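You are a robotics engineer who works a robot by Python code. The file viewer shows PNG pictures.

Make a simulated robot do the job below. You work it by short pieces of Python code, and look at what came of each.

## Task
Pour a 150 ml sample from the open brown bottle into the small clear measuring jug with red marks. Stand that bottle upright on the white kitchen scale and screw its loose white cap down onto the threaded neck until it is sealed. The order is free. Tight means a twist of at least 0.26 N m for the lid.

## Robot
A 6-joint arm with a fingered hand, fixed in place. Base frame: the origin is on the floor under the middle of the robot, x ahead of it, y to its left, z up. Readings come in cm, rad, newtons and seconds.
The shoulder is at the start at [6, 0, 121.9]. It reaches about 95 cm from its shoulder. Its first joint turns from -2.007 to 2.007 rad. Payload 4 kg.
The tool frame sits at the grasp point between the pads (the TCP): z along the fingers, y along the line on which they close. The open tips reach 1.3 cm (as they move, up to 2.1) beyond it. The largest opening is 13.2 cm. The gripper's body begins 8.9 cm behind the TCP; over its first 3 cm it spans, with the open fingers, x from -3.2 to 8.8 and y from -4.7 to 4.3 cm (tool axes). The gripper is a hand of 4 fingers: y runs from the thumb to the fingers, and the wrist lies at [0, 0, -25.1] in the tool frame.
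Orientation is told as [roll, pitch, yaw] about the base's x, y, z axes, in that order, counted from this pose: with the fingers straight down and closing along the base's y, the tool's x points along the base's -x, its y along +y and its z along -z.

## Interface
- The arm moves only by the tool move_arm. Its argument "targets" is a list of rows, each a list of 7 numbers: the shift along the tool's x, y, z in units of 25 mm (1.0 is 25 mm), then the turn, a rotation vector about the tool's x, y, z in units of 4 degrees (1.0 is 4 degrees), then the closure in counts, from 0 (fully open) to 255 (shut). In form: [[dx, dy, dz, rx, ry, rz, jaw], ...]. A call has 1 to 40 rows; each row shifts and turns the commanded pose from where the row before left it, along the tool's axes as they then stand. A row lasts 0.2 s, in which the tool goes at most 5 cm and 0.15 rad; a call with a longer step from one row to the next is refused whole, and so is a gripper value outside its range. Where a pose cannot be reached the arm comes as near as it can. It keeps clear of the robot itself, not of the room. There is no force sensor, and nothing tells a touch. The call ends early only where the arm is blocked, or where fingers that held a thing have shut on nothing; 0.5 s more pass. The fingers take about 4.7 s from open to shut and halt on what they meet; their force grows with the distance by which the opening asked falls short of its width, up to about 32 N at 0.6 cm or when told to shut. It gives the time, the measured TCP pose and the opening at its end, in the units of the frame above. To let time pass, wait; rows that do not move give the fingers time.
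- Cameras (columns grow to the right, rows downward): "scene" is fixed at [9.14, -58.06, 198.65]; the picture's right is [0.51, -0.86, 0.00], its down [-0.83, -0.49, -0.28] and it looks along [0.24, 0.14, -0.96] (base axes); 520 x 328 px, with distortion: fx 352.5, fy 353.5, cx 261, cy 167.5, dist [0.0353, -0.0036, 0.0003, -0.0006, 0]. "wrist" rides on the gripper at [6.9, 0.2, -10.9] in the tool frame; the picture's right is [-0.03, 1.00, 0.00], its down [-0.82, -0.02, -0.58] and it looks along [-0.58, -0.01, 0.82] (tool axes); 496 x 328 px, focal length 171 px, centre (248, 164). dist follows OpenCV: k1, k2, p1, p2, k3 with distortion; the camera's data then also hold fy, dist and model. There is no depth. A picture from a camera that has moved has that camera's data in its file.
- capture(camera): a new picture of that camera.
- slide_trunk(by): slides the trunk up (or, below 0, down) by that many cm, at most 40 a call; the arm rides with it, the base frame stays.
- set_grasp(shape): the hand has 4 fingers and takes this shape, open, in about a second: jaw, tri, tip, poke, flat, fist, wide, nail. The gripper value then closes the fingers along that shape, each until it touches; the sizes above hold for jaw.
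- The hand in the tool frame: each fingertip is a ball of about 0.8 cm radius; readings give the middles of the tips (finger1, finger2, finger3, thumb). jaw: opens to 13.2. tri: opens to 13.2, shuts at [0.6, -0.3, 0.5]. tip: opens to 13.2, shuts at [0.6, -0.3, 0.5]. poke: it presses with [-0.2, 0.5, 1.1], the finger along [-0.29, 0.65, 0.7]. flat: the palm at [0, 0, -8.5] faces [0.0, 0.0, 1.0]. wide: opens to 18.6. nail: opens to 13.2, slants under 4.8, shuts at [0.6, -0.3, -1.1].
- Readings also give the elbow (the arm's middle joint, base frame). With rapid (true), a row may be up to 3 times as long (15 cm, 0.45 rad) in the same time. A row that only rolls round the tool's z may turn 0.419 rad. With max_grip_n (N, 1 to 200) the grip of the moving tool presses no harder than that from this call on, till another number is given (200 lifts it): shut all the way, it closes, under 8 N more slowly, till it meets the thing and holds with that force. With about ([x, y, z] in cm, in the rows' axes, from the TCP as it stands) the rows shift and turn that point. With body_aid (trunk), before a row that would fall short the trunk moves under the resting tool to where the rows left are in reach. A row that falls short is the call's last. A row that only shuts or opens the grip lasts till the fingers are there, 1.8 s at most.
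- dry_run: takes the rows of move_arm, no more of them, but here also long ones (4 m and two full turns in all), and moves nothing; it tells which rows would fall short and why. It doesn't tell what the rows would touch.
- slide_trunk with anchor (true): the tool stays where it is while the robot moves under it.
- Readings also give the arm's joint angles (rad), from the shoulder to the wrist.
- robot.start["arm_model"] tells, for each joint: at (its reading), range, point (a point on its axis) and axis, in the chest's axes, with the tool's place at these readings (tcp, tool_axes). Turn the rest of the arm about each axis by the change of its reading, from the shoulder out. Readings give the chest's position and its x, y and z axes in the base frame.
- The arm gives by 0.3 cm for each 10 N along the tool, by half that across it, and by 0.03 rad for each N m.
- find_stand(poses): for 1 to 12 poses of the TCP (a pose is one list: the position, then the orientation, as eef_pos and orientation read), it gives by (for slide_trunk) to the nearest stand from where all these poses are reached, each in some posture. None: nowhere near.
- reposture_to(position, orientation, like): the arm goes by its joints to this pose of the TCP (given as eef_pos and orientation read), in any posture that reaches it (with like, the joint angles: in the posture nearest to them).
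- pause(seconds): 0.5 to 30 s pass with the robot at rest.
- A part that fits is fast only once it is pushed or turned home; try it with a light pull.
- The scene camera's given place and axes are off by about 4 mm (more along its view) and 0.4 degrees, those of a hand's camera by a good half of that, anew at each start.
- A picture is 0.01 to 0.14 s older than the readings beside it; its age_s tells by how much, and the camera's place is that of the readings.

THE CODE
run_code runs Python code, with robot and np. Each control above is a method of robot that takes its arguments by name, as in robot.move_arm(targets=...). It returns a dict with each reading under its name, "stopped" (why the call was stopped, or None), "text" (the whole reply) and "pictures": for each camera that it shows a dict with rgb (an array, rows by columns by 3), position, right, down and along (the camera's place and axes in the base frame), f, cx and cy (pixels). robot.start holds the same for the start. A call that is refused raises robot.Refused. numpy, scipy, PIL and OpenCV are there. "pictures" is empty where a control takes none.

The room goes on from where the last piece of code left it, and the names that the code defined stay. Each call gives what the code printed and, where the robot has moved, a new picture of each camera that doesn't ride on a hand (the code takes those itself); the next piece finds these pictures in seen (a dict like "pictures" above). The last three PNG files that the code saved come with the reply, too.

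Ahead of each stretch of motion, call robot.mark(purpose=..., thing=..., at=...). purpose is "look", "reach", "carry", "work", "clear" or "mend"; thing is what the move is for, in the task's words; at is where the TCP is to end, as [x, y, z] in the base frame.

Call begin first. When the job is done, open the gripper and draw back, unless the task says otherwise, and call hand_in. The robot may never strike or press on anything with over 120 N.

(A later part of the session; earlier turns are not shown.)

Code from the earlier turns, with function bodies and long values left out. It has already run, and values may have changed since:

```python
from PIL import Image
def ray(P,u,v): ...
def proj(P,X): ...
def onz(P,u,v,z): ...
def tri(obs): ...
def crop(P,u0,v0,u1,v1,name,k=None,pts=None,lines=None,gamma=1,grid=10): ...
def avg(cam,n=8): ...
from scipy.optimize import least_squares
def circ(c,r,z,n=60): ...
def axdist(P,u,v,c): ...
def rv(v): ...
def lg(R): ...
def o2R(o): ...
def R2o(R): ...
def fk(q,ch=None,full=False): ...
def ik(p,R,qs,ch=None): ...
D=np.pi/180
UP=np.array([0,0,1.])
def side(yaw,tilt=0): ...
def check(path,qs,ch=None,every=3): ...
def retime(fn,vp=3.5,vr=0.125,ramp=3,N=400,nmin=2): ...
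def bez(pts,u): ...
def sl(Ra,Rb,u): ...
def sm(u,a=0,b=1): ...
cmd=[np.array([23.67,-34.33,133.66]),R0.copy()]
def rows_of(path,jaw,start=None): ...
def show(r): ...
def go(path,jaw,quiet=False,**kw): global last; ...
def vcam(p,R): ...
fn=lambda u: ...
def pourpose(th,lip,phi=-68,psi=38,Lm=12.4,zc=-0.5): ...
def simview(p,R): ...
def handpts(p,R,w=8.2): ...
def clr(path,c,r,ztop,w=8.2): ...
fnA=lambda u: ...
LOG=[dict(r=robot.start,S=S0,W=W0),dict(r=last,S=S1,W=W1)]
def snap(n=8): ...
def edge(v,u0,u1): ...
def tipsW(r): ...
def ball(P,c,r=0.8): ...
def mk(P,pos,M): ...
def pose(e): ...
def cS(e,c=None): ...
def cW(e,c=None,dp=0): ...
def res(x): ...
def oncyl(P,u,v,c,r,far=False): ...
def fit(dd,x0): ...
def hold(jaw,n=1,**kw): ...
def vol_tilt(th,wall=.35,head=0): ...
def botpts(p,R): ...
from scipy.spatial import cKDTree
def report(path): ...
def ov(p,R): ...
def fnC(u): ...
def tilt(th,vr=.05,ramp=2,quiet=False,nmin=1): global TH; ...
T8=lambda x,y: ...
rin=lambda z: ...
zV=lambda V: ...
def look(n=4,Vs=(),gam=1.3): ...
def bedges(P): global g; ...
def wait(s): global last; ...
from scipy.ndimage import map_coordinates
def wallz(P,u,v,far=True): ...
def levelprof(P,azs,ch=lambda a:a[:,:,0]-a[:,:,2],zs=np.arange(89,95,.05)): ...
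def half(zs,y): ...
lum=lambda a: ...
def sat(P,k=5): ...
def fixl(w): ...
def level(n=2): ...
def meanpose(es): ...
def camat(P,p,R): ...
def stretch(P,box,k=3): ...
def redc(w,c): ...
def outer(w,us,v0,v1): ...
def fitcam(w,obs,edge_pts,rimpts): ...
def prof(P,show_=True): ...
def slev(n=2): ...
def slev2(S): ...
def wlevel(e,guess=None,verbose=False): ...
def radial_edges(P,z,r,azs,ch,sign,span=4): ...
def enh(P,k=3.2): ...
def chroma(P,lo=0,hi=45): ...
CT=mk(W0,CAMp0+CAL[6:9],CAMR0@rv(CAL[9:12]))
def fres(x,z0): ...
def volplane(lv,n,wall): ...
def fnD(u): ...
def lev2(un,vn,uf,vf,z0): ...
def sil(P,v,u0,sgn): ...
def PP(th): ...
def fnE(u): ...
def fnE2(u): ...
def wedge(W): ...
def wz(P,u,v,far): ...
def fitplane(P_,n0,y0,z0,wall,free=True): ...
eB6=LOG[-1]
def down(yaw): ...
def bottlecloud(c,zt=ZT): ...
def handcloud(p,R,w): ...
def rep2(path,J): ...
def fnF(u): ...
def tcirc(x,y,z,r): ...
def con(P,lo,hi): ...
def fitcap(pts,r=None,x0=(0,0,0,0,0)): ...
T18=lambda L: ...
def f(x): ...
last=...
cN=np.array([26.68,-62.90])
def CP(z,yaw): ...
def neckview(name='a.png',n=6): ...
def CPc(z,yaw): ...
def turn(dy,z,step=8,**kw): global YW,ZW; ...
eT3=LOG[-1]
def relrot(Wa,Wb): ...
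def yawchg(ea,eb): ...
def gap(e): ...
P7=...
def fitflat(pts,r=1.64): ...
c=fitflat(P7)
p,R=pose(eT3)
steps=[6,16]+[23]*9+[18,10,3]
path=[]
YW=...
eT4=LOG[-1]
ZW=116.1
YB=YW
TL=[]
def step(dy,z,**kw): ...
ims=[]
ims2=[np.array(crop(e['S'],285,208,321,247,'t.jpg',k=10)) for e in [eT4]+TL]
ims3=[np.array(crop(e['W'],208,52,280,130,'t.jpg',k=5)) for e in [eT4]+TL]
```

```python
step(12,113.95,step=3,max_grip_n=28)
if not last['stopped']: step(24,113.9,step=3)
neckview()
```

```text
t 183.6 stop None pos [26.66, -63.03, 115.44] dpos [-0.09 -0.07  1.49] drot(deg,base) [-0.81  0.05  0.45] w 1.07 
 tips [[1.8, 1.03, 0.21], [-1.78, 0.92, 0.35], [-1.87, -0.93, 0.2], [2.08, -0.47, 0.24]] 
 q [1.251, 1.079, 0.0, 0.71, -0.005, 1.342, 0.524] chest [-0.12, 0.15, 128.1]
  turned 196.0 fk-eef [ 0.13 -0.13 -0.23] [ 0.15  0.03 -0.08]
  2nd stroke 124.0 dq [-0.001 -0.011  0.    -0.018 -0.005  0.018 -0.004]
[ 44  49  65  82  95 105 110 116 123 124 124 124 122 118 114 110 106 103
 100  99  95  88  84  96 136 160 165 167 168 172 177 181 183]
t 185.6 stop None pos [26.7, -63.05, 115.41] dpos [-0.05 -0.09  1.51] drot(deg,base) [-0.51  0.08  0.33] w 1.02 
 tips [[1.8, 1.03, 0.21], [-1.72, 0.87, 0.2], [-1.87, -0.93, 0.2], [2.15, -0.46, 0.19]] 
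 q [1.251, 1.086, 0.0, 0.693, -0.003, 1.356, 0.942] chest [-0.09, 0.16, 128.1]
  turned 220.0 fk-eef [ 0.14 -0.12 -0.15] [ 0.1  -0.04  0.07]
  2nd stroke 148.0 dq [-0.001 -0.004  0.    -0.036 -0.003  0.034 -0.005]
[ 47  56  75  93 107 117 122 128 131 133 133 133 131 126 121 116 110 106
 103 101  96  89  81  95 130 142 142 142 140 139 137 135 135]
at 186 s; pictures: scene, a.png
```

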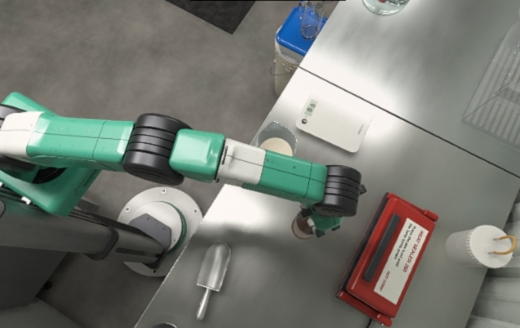

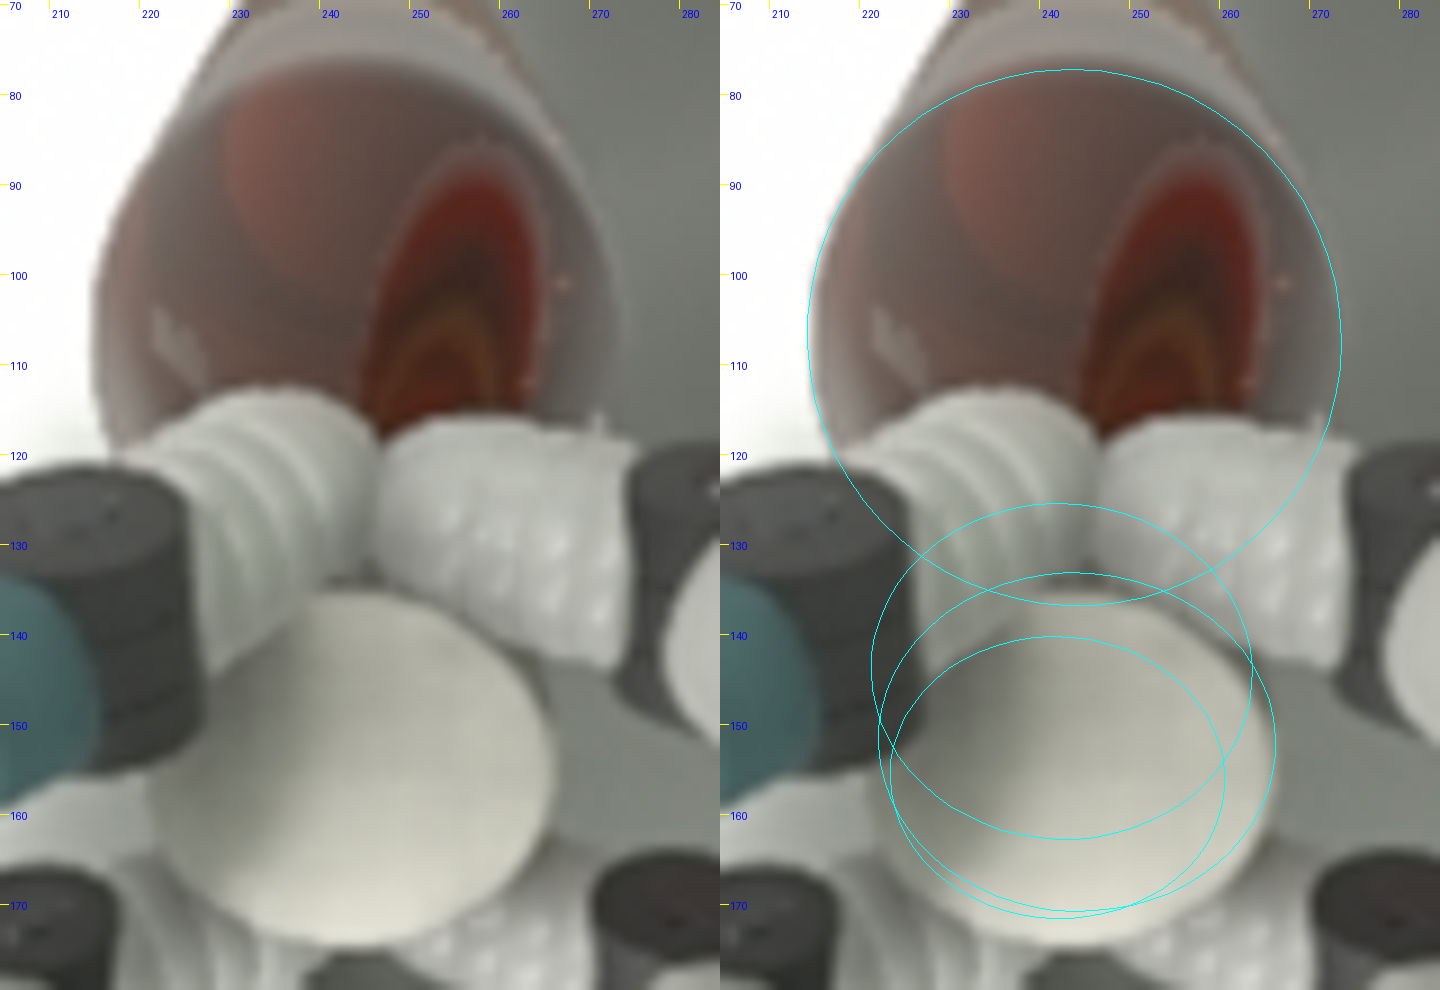

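```python
S,W=snap(10);eU0=LOG[-1]
go([CPc(z,YW) for z in(114.2,114.6,114.95,115.2,115.35)],255);ZW=115.35
S,W=snap(10);eU1=LOG[-1];yawchg(eU0,eU1)
print('yaw change by readings',(lg(pose(eU1)[1]@pose(eU0)[1].T)/D).round(2))
```

```text
t 187.0 stop None pos [26.6, -62.97, 115.55] dpos [-0.15 -0.01  0.2 ] drot(deg,base) [-0.04  0.24 -0.02] w 0.95 
 tips [[1.8, 1.03, 0.21], [-1.85, 0.86, 0.3], [-1.79, -0.92, 0.21], [2.12, -0.53, 0.27]] 
 q [1.25, 1.084, 0.0, 0.689, -0.005, 1.37, 0.949] chest [-0.16, 0.01, 128.14]
75 dpos [-0.01 -0.03  0.18] drot [ 0.58  0.16 -0.61] 0.18
yaw change by readings [ 0.5   0.2  -0.37]
at 187 s; pictures: scene
```

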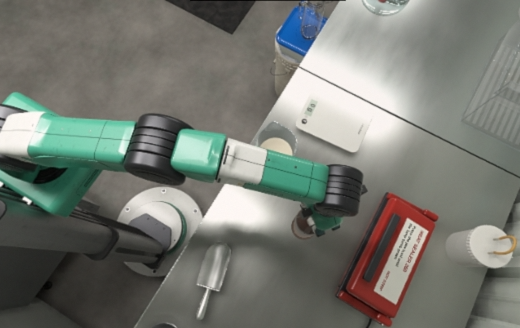

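```python
step(10,113.25,step=2,max_grip_n=200)
if not last['stopped']: step(12,113.2,step=2.5)
S,W=snap(8);eU0=LOG[-1];neckview()
```

```text
t 188.4 stop None pos [26.81, -62.94, 115.36] dpos [0.06 0.02 2.11] drot(deg,base) [-1.06 -0.15  0.64] w 0.96 
 tips [[1.87, 0.92, 0.18], [-1.76, 0.84, 0.2], [-1.85, -0.94, 0.19], [2.13, -0.4, 0.21]] 
 q [1.251, 1.079, 0.0, 0.716, -0.002, 1.332, 1.11] chest [-0.17, 0.36, 128.05]
  turned 230.0 fk-eef [ 0.07 -0.27 -0.33] [0.23 0.   0.12]
  2nd stroke 158.0 dq [-0.001 -0.015  0.    -0.025 -0.002  0.026 -0.011]
[ 44  59  84 105 119 126 130 131 131 130 129 127 126 120 115 111 106 102
  98  95  93  90  84  83 106 139 149 150 150 150 153 157 159]
t 189.6 stop None pos [26.61, -62.98, 115.38] dpos [-0.14 -0.02  2.18] drot(deg,base) [-0.78 -0.16  0.73] w 0.98 
 tips [[1.8, 0.94, 0.1], [-1.76, 0.84, 0.2], [-1.85, -0.94, 0.19], [2.02, -0.26, 0.23]] 
 q [1.251, 1.08, 0.0, 0.71, -0.003, 1.339, 1.318] chest [-0.15, 0.34, 128.02]
  turned 242.0 fk-eef [ 0.24 -0.22 -0.24] [0.05 0.09 0.13]
  2nd stroke 170.0 dq [-0.001 -0.015  0.    -0.032 -0.003  0.034 -0.013]
[ 36  56  80  95 105 110 112 110 110 109 108 106 102  99  97  96  94  91
  89  88  87  83  75  71  92 135 153 155 157 161 163 166 168]
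at 190 s; pictures: scene, a.png
```

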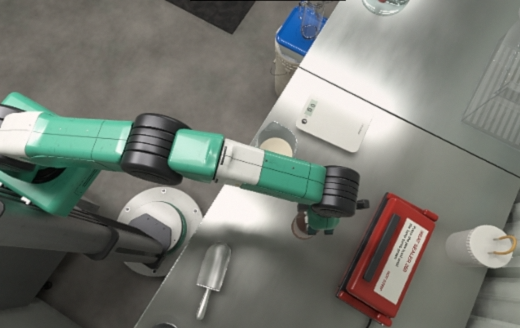

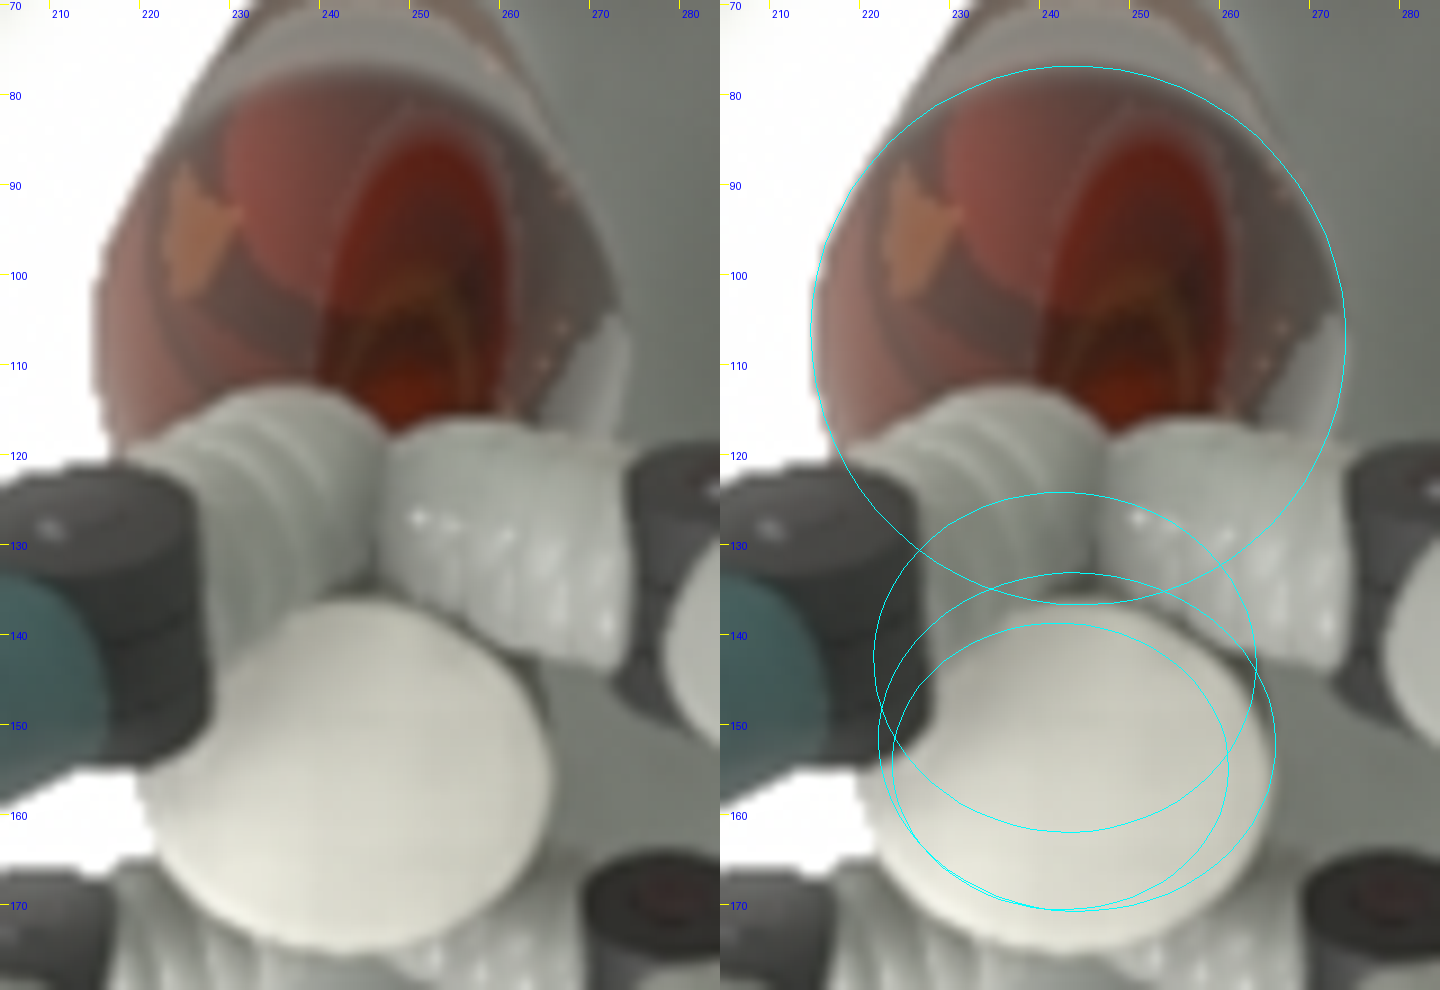

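```python
robot.mark(purpose='clear',thing='white cap',at=[*map(float,cN),115.2])
go([CPc(z,YW) for z in(113.5,114.0,114.5,114.9,115.1)],255,quiet=True);ZW=115.1
hold(120)
neckview(n=10);eU2=LOG[-1];yawchg(eU0,eU2);print(gap(eU2))
s0=cS(LOG[0]);w0,w1,w2=[cW(e) for e in LOG[:3]];wT=cW(eT3);w4=cW(LOG[4])
def topview(P,z,box=(48,76,-70,-38),k=14):
    xs=np.arange(box[0],box[1],1/k);ys=np.arange(box[3],box[2],-1/k);X,Y=np.meshgrid(xs,ys);uv=proj(P,np.stack([X.ravel(),Y.ravel(),X.ravel()*0+z],1))
    a=np.stack([map_coordinates(P['rgb'][:,:,c].astype(float),[uv[:,1],uv[:,0]],order=1).reshape(X.shape) for c in range(3)],2);a=255*(a/255)**2.5
    for x in range(50,box[1],5): a[:,int((x-box[0])*k)]=[0,200,255]
    for y in range(-65,box[3],5): a[int((box[3]-y)*k)]=[0,200,255]
    return a.astype(np.uint8)
Image.fromarray(np.vstack([np.hstack([topview(P,92.2) for P in L]) for L in((cS(eB6),w0,w1),(w2,w4,wT))])).save('b.png')
```

```text
t 192.9 stop None pos [26.77, -62.93, 114.89] dpos [ 0.02  0.03 -0.21] drot(deg,base) [-0.13 -0.01 -0.02] w 6.97 
 tips [[1.68, 4.28, 0.45], [-1.75, 4.33, 0.5], [-1.8, -4.37, 0.59], [1.94, -4.26, 0.53]] 
 q [1.251, 1.086, 0.0, 0.705, -0.002, 1.351, 1.332] chest [0.02, 0.02, 128.09]
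79 dpos [ 0.25  0.22 -0.36] drot [ 0.27  0.25 -0.84] 0.35
[ 35  38  38  39  39  39  39  38  37  37  39  37  39  43  61  96 112 113
 124 145 148 146 145 145 145 145 144 143 149 170 188 191 191]
at 193 s; pictures: scene, a.png, b.png
```

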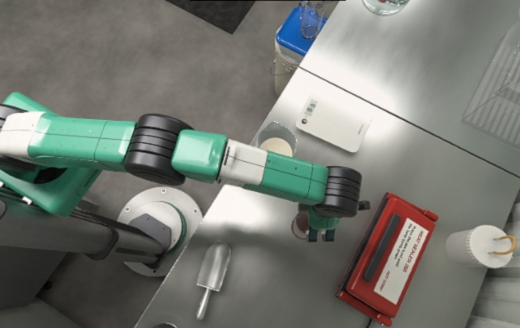

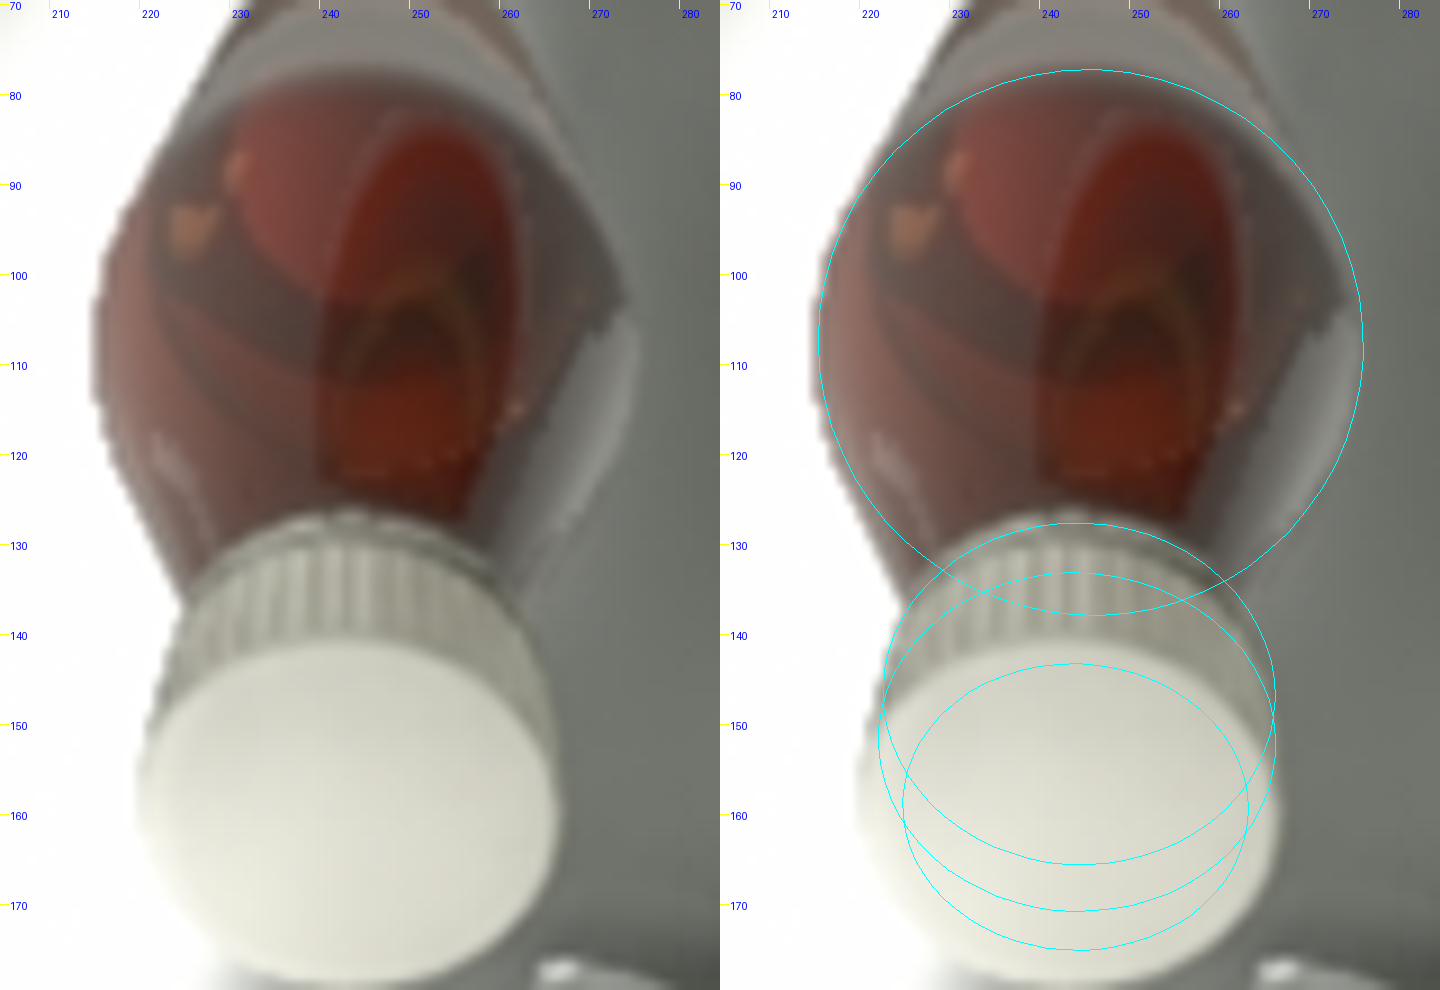

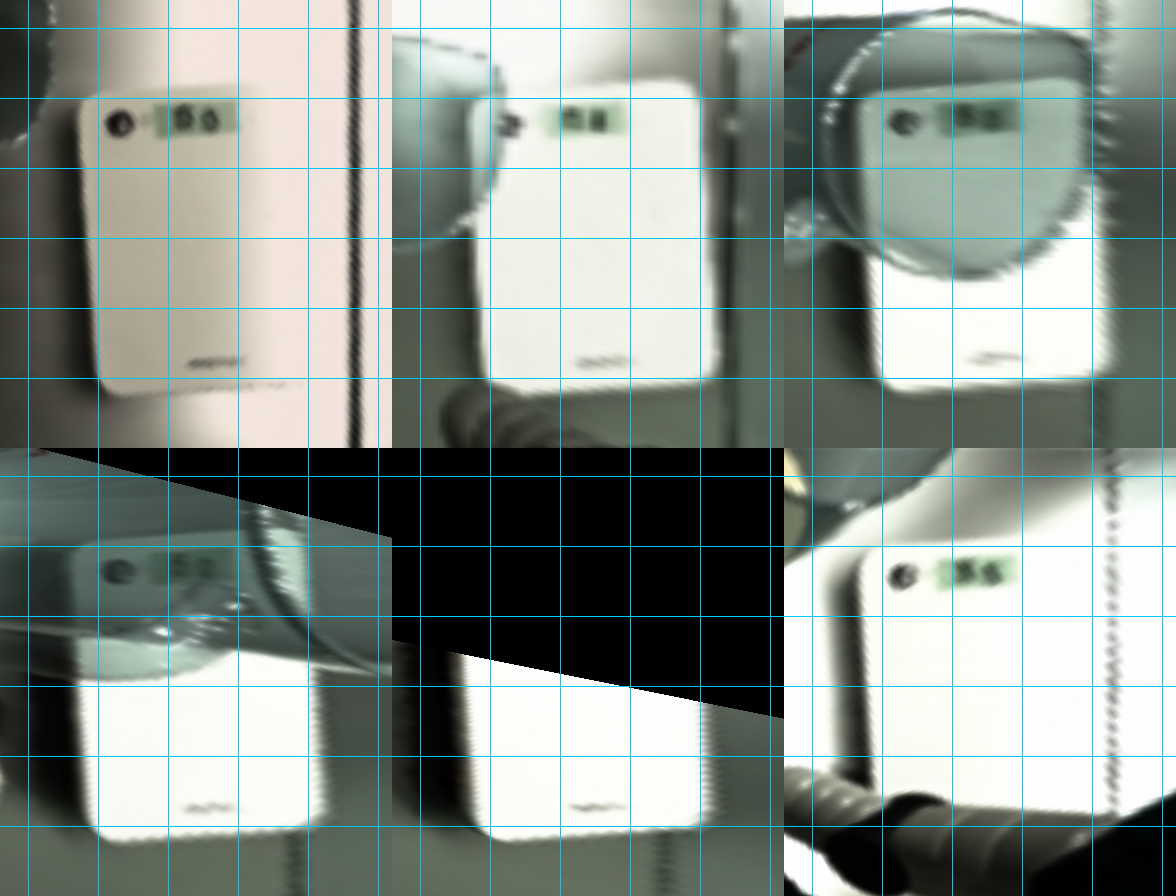

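```python
P8=[(205+x/9-.5,70+y/9-.5) for x,y in[(345,638),(430,653),(505,705),(548,770),(558,815),(540,885),(490,943),(420,977),(260,655),(190,705),(145,770)]]
c=fitflat(P8);p,R=pose(eU2);print(c.round(2),(p+R@c).round(2));cB3=(p+R@c)[:2];BT=cKDTree(np.vstack([bottlecloud(cB3),circ(cB3,1.7,116.1),circ(cB3,1.7,115),circ(cB3,1.7,114.1)]))
CH=np.array([0,0,128.18])
TL_=20;Rg2=side(-16,TL_);pg2=np.array([*cB3,102.2]);h2=side(-16)[:,2]
pa,Ra=cmd[0].copy(),cmd[1].copy();qa,_=ik(pa,Ra,last['joint angles'])
def fnG(u):
    R=side(-58+42*sm(u,0,.55),90-(90-TL_)*sm(u,0,.85))
    return bez([pa,pa-h2*3+[0,1.5,.5],pg2-h2*6+[0,1.5,8],pg2-h2*4+UP*2,pg2],u),R
print(np.abs(fnG(0)[1]-Ra).max())
pathG=retime(fnG,vp=2.2,vr=.11);n=len(pathG);JG=np.interp(np.arange(n),[0,4,n-3,n-1],[100,25,25,50]).round()
rep2(pathG,JG);q=check(pathG,qa,every=2);print(robot.dry_run(targets=rows_of(pathG,JG))['text'])
cK=np.array([62.2,-56.3]);Rk=side(-4,TL_);pk2=np.array([*cK,102.2+2.2])
fnH=lambda u:(bez([pg2,pg2+UP*8,[42,-64,109.5],[60,-57.5,109],pk2+UP*4,pk2+UP*1.0],u),sl(Rg2,Rk,sm(u,.1,.8)))
pathH=retime(fnH,vp=2.8,vr=.08,ramp=4);rep2(pathH,135);check(pathH+[(pk2,Rk)],q)
```

```text
[-0.12  0.02 -0.96] [ 26.7  -62.83 115.87]
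2.220446049250313e-16
bottle [2.2, 2.2, 2.5, 3.0, 3.7, 3.9, 4.3, 4.3, 4.0, 3.7, 3.4, 3.2, 3.0, 2.7, 2.4, 2.1, 2.0, 1.7, 1.4]
jug [12.7, 12.1, 11.5, 10.9, 10.4, 10.2, 10.0, 9.8, 9.6, 9.4, 9.1, 8.8, 8.3, 7.9, 7.3, 6.4, 5.6, 5.5, 5.8]
table [23.5, 23.3, 22.9, 22.4, 21.9, 21.3, 20.7, 20.0, 19.3, 18.5, 17.7, 16.8, 15.7, 14.6, 13.3, 11.6, 10.2, 9.5, 9.2]
0 [ 26.4 -62.7 115.1] [1.26 1.06 0.77 0.   1.31 1.32] err0.00 marg0.69 dq0.06 wr [ 26. -63. 140.] el [ 17. -34. 144.]
2 [ 25.1 -61.8 114.7] [1.29 0.93 1.06 0.04 1.06 1.15] err0.00 marg0.67 dq0.15 wr [ 24. -60. 140.] el [ 15. -32. 148.]
4 [ 24.2 -61.3 113.9] [1.33 0.85 1.28 0.18 0.83 0.85] err0.00 marg0.62 dq0.16 wr [ 20. -57. 138.] el [ 13. -31. 151.]
6 [ 23.6 -61.  112.9] [1.4  0.82 1.42 0.44 0.69 0.43] err0.00 marg0.56 dq0.22 wr [ 16. -56. 136.] el [ 11. -31. 152.]
8 [ 23.2 -60.8 111.8] [ 1.47  0.84  1.49  0.78  0.67 -0.06] err0.00 marg0.48 dq0.24 wr [ 12. -56. 133.] el [  9. -31. 151.]
10 [ 22.9 -60.8 110.4] [ 1.55  0.9   1.51  1.07  0.78 -0.47] err0.00 marg0.41 dq0.19 wr [  7. -56. 129.] el [  7. -33. 149.]
12 [ 22.9 -60.9 108.6] [ 1.61  1.    1.51  1.31  0.92 -0.77] err0.00 marg0.34 dq0.14 wr [  4. -55. 124.] el [  5. -35. 146.]
14 [ 23.4 -61.4 106.2] [ 1.65  1.14  1.47  1.5   1.09 -0.98] err0.00 marg0.30 dq0.09 wr [  2. -55. 117.] el [  3. -37. 141.]
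16 [ 25.4 -62.4 103.1] [ 1.63  1.27  1.37  1.59  1.16 -1.04] err0.00 marg0.32 dq0.04 wr [  3. -56. 112.] el [  4. -38. 136.]
18 [ 26.7 -62.8 102.2] [ 1.61  1.29  1.34  1.61  1.15 -1.03] err0.00 marg0.35 dq0.01 wr [  4. -56. 111.] el [  5. -38. 135.]
every row is in reach
fingertips at the last pose, as now bent (base frame): [[26.6, -67.3, 103.6], [25.4, -67.0, 100.2], [27.8, -58.6, 100.2], [29.0, -59.0, 103.7]]
bottle [-0.7, -0.7, -0.7, -0.6, -0.6, -1.0, -0.8, -0.8, -0.7, -0.5, -1.1, -1.3, -0.6, 0.8, 2.8, 4.8, 6.3, 6.8, 6.8]
jug [7.6, 7.7, 7.2, 6.3, 5.5, 5.0, 5.4, 5.2, 4.5, 4.2, 4.2, 4.5, 5.2, 5.4, 5.5, 5.4, 5.2, 4.6, 4.2]
table [9.7, 10.8, 12.3, 13.7, 14.6, 15.2, 15.5, 15.8, 15.9, 16.0, 16.0, 15.9, 15.8, 15.6, 15.3, 14.7, 13.9, 12.9, 12.4]
0 [ 26.7 -62.8 102.7] [ 1.61  1.28  1.35  1.6   1.15 -1.02] err0.00 marg0.35 dq0.01 wr [  4. -56. 111.] el [  5. -38. 136.]
3 [ 29.9 -62.8 106.6] [ 1.55  1.2   1.4   1.63  1.12 -0.99] err0.00 marg0.40 dq0.03 wr [  7. -56. 115.] el [  7. -38. 139.]
6 [ 37.5 -62.2 108.5] [ 1.42  1.17  1.37  1.68  1.07 -0.93] err0.00 marg0.53 dq0.04 wr [ 15. -57. 117.] el [ 12. -37. 140.]
9 [ 45.3 -61.  108.9] [ 1.3   1.2   1.28  1.71  1.02 -0.87] err0.00 marg0.66 dq0.04 wr [ 22. -57. 118.] el [ 16. -36. 139.]
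12 [ 53.  -59.2 108.7] [ 1.18  1.25  1.15  1.7   0.97 -0.78] err0.00 marg0.78 dq0.05 wr [ 30. -56. 117.] el [ 21. -35. 137.]
15 [ 60.3 -57.1 107.7] [ 1.06  1.33  0.98  1.69  0.92 -0.68] err0.00 marg0.89 dq0.05 wr [ 37. -55. 116.] el [ 25. -34. 134.]
18 [ 62.2 -56.3 105.4] [ 1.03  1.39  0.92  1.71  0.89 -0.68] err0.00 marg0.89 dq0.01 wr [ 39. -55. 114.] el [ 26. -33. 132.]
19 [ 62.2 -56.3 104.4] [ 1.03  1.41  0.9   1.72  0.89 -0.69] err0.00 marg0.87 dq0.02 wr [ 39. -55. 113.] el [ 26. -34. 131.]
at 193 s; pictures: scene
```

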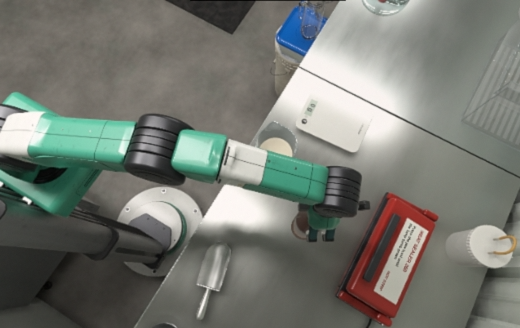

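```python
robot.mark(purpose='reach',thing='capped brown bottle',at=[float(x) for x in pg2])
go(pathG,JG)
S,W=snap(4);w=cW(LOG[-1])
crop(w,0,0,496,328,'a.png',k=2,grid=50,lines=[proj(w,circ(cB3,r,z)) for r,z in((3.7,104),(3.7,100),(3.5,90.2),(2.65,108.85))])
s=cS(LOG[-1]);crop(s,270,190,340,255,'b.png',k=10,lines=[proj(s,circ(cB3,1.64,116))])
```

```text
t 197.2 stop None pos [26.88, -62.85, 102.07] dpos [ 0.18 -0.02 -0.13] drot(deg,base) [0.01 0.34 0.11] w 9.32 
 tips [[1.84, 4.47, 0.74], [-1.79, 4.5, 0.76], [-1.83, -4.46, 0.74], [1.84, -5.1, 0.71]] 
 q [1.604, 1.293, 0.0, 1.337, 1.602, 1.145, -1.025] chest [0.02, 0.02, 128.09]
at 197 s; pictures: scene, a.png, b.png
```

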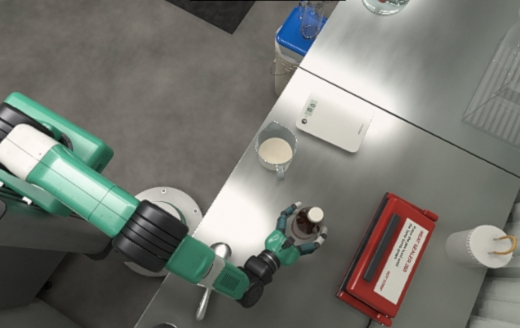

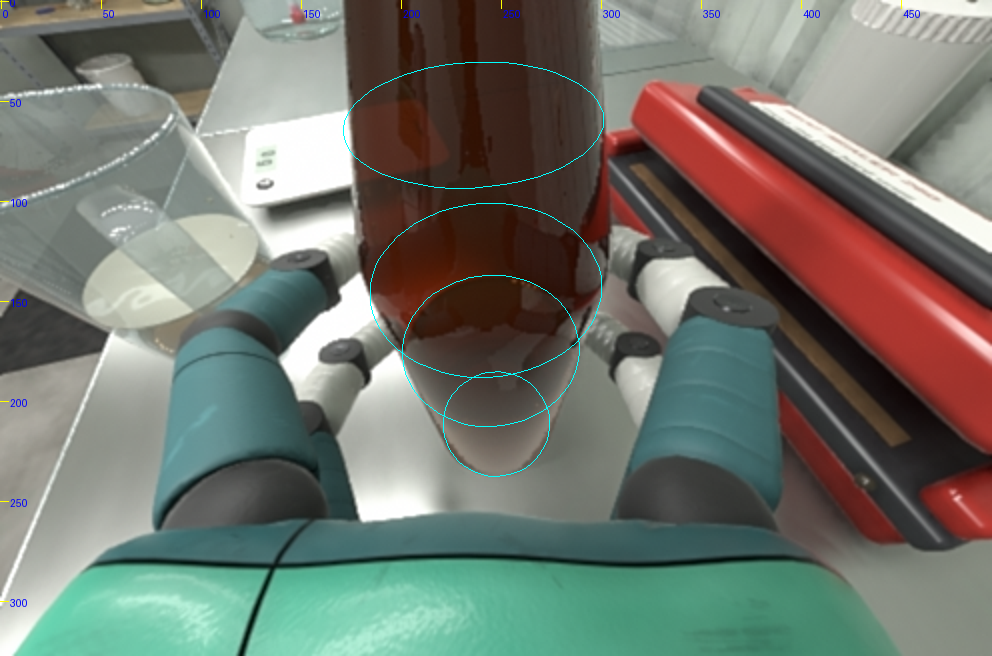

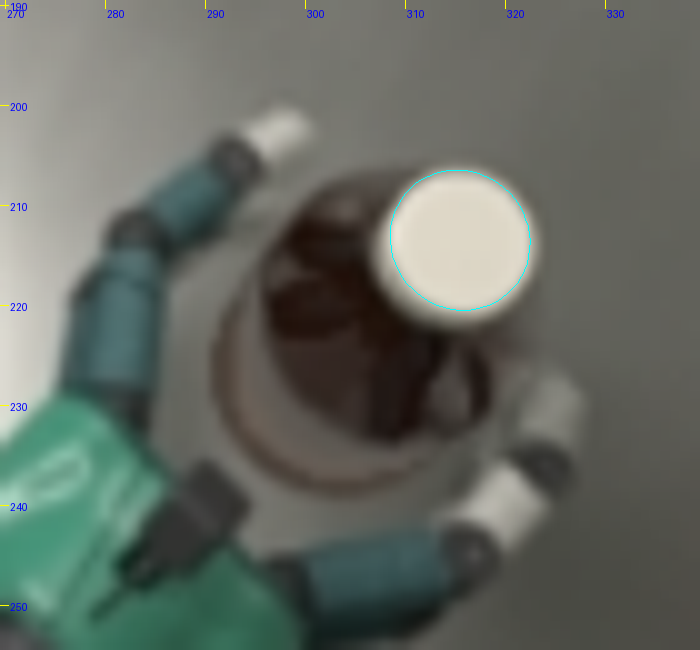

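```python
hold(255)
S,W=snap(4);w=cW(LOG[-1]);eG2=LOG[-1]
crop(w,0,0,496,328,'a.png',k=2,grid=50,lines=[proj(w,circ(cB3,r,z)) for r,z in((3.7,104),(3.7,100),(3.5,90.2),(2.65,108.85))])
s=cS(LOG[-1]);crop(s,270,190,340,255,'b.png',k=10,lines=[proj(s,circ(cB3,1.64,116))])
```

```text
t 199.8 stop None pos [26.87, -62.84, 102.07] dpos [ 0.17 -0.01 -0.13] drot(deg,base) [-0.04  0.35  0.12] w 6.18 
 tips [[1.8, 4.04, 0.45], [-1.83, 4.27, 0.45], [-1.85, -3.93, 0.39], [1.87, -3.65, 0.37]] 
 q [1.604, 1.292, 0.0, 1.339, 1.602, 1.143, -1.025] chest [0.02, 0.02, 128.09]
at 200 s; pictures: scene, a.png, b.png
```

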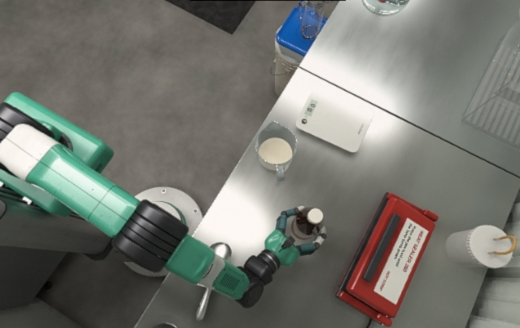

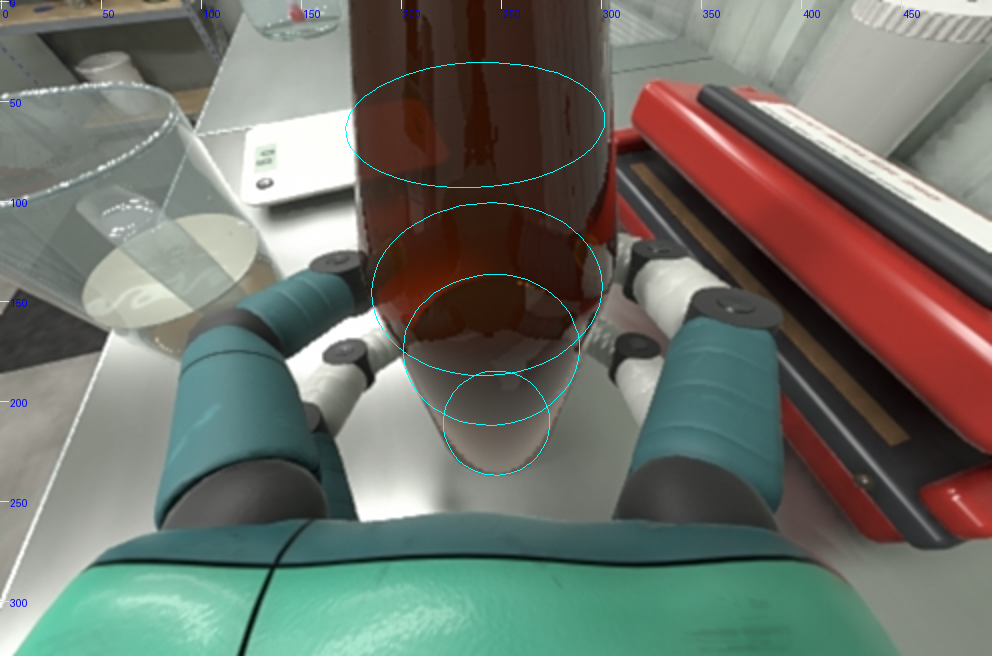

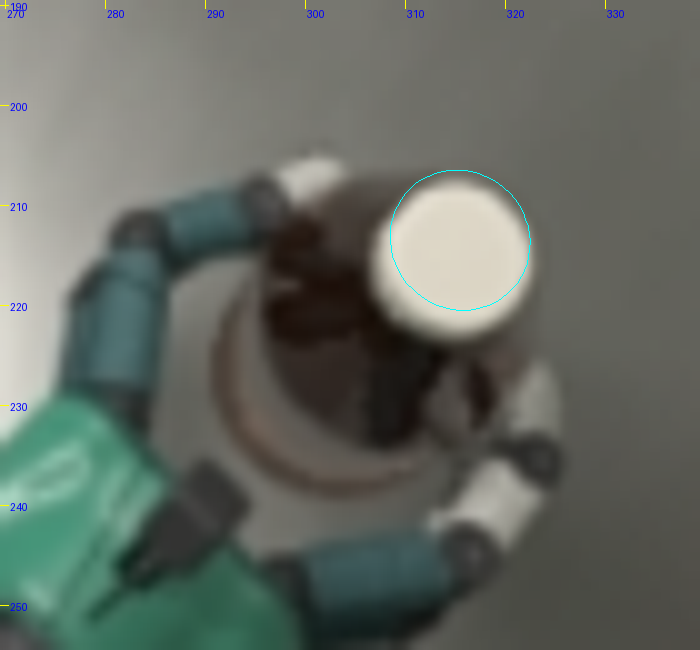

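```python
robot.mark(purpose='carry',thing='capped brown bottle, onto the white kitchen scale',at=[float(x) for x in pk2])
go(pathH,255)
S,W=snap(4);w=cW(LOG[-1])
crop(w,0,0,496,328,'a.png',k=2,grid=50,lines=[proj(w,circ(cK,r,z+3.2)) for r,z in((3.7,104),(3.7,100),(3.5,90.2),(2.65,108.85))])
s=cS(LOG[-1]);crop(s,280,65,390,165,'b.png',k=8,lines=[proj(s,circ(cK,1.64,119.2)),proj(s,circ(cK,3.6,93.4))])
```

```text
t 204.7 stop None pos [62.17, -56.24, 105.39] dpos [-0.03  0.06 -0.01] drot(deg,base) [-0.02 -0.07 -0.1 ] w 6.17 
 tips [[1.8, 4.04, 0.45], [-1.83, 4.27, 0.45], [-1.85, -3.93, 0.39], [1.87, -3.65, 0.37]] 
 q [1.031, 1.384, 0.0, 0.932, 1.717, 0.894, -0.688] chest [0.05, -0.01, 128.09]
at 205 s; pictures: scene, a.png, b.png
```

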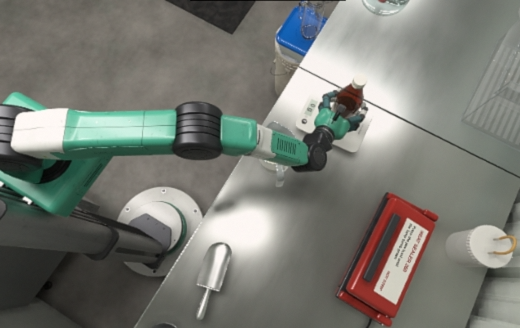

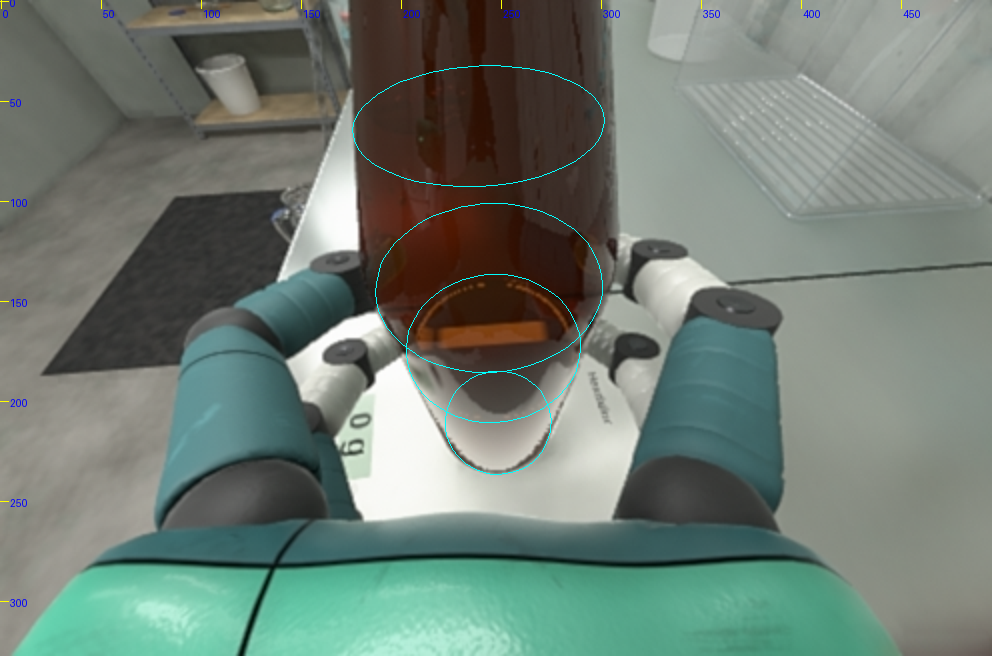

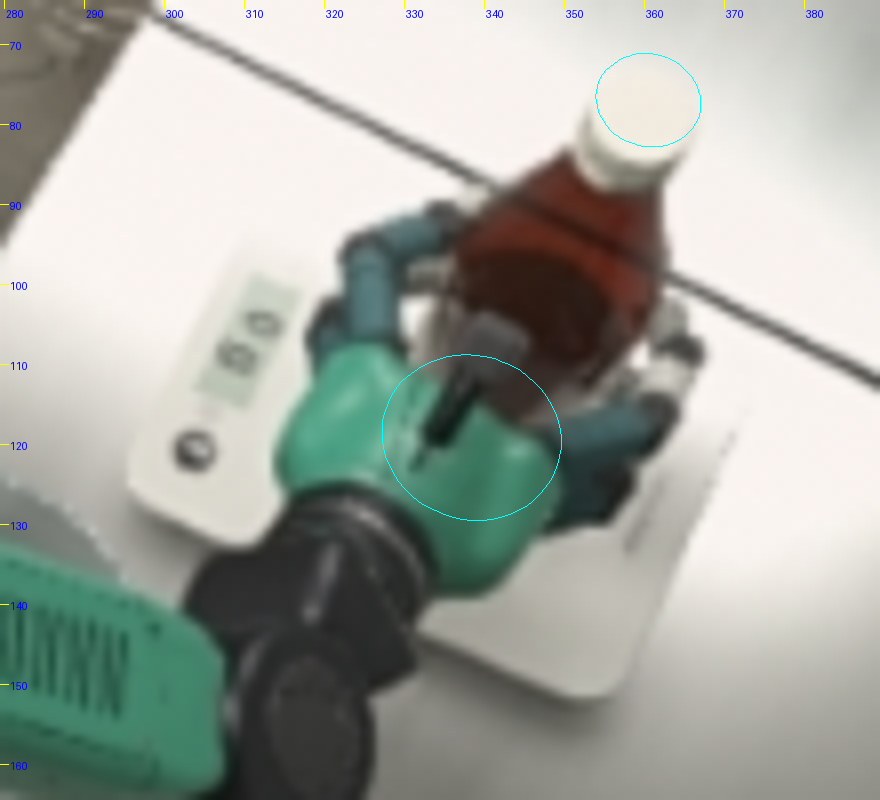

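```python
go([(np.array([*cK,z]),Rk) for z in(105.05,104.7,104.45,104.28)],255)
S,W=snap(4)
Image.fromarray(np.hstack([np.array(crop(W,140,160,290,265,'t.jpg',k=6)),np.array(crop(S,290,88,335,133,'t.jpg',k=14))])).save('a.png')
```

```text
t 205.9 stop None pos [62.15, -56.23, 104.29] dpos [-0.05  0.07  0.01] drot(deg,base) [-0.02 -0.07 -0.1 ] w 6.17 
 tips [[1.8, 4.04, 0.45], [-1.83, 4.27, 0.45], [-1.85, -3.93, 0.39], [1.87, -3.65, 0.37]] 
 q [1.033, 1.412, 0.0, 0.906, 1.717, 0.894, -0.688] chest [0.05, -0.01, 128.09]
at 206 s; pictures: scene, a.png
```

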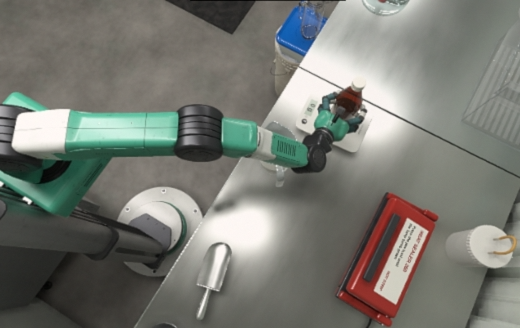

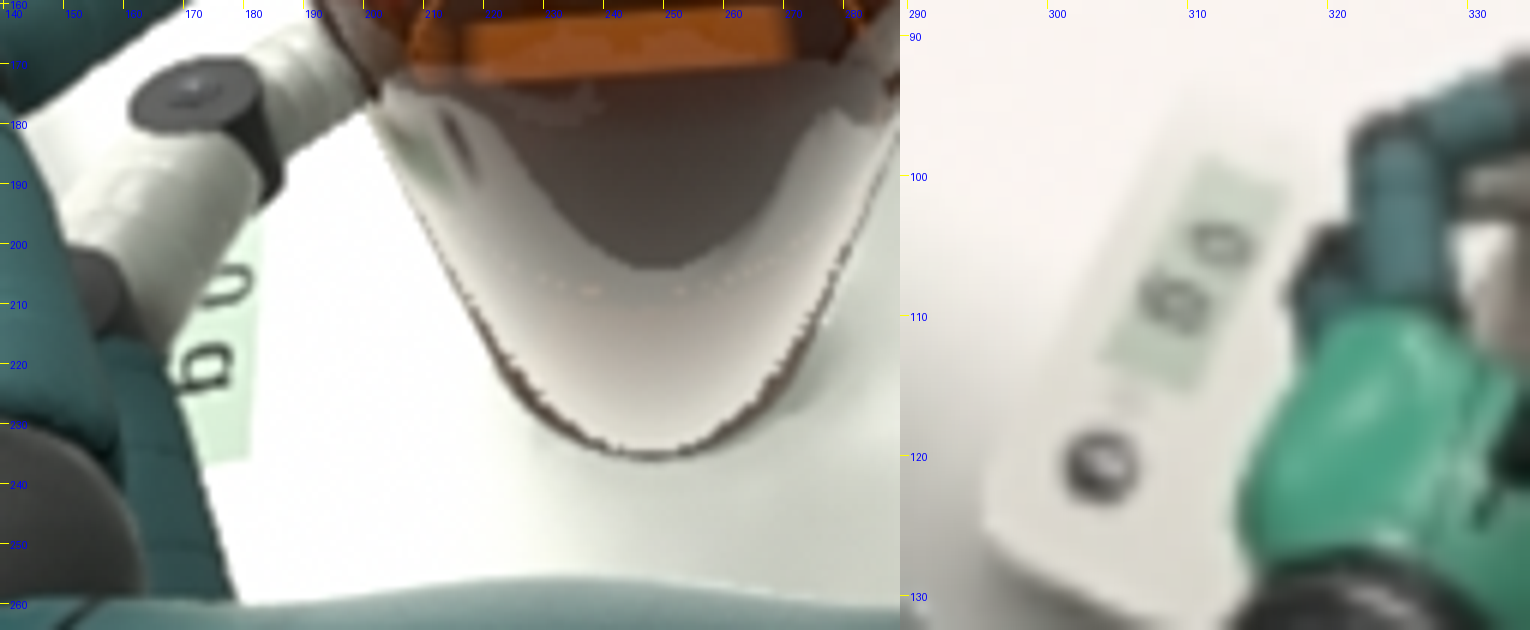

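```python
go([(np.array([*cK,z]),Rk) for z in(104.15,104.03)],255)
S,W=snap(4)
Image.fromarray(np.hstack([np.array(crop(W,140,160,290,265,'t.jpg',k=6)),np.array(crop(S,290,88,335,133,'t.jpg',k=14))])).save('a.png')
```

```text
t 206.6 stop None pos [62.32, -56.3, 103.99] dpos [ 0.12  0.   -0.04] drot(deg,base) [-0.02 -0.07 -0.1 ] w 6.17 
 tips [[1.8, 4.04, 0.45], [-1.83, 4.27, 0.45], [-1.85, -3.93, 0.39], [1.79, -3.66, 0.38]] 
 q [1.031, 1.419, 0.0, 0.895, 1.716, 0.892, -0.684] chest [0.06, -0.02, 128.09]
at 207 s; pictures: scene, a.png
```

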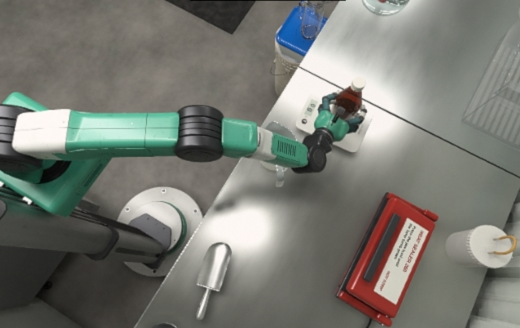

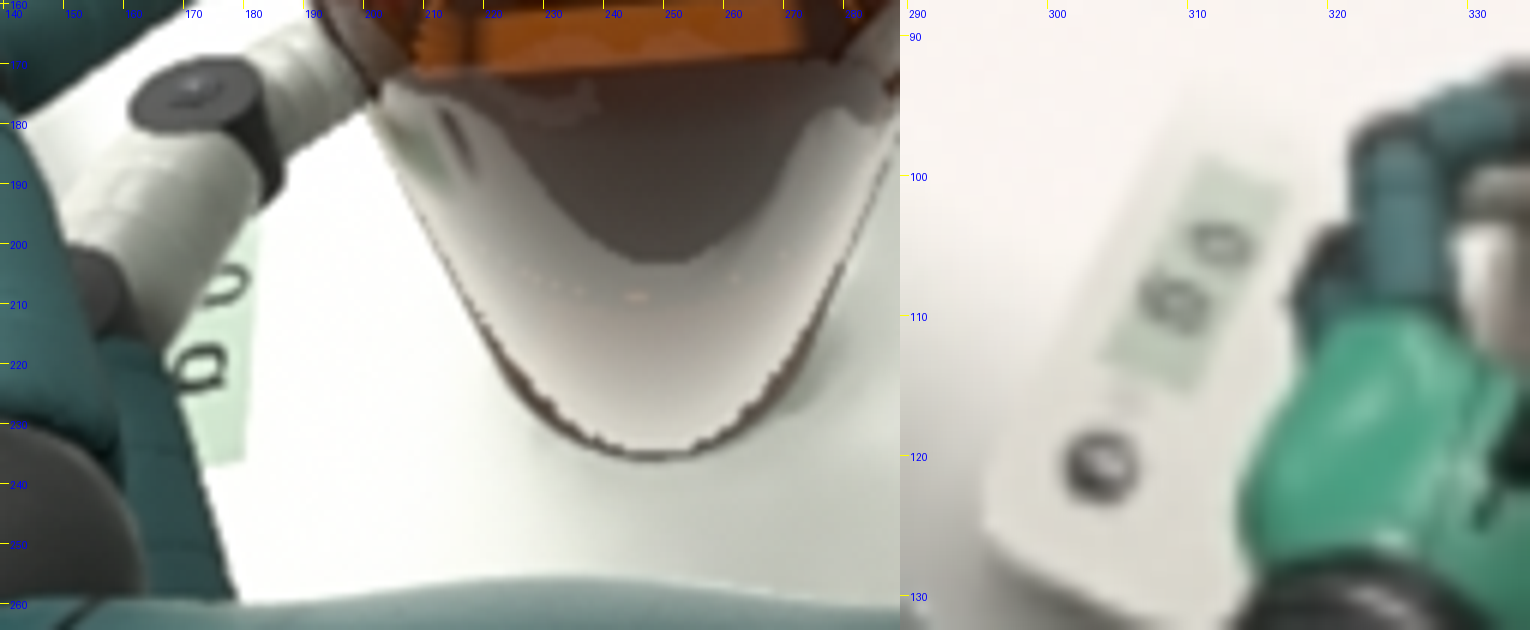

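```python
go([(np.array([*cK,z]),Rk) for z in(103.9,103.78)],255)
S,W=snap(4)
Image.fromarray(np.hstack([np.array(crop(W,140,160,290,265,'t.jpg',k=6)),np.array(crop(S,290,88,335,133,'t.jpg',k=14))])).save('a.png')
```

```text
t 207.1 stop None pos [62.21, -56.39, 104.0] dpos [ 0.01 -0.09  0.22] drot(deg,base) [-0.09 -0.12 -0.09] w 6.17 
 tips [[1.8, 4.04, 0.45], [-1.83, 4.27, 0.45], [-1.85, -3.93, 0.39], [1.79, -3.66, 0.38]] 
 q [1.033, 1.421, 0.0, 0.897, 1.719, 0.895, -0.691] chest [0.03, 0.02, 128.1]
at 207 s; pictures: scene, a.png
```

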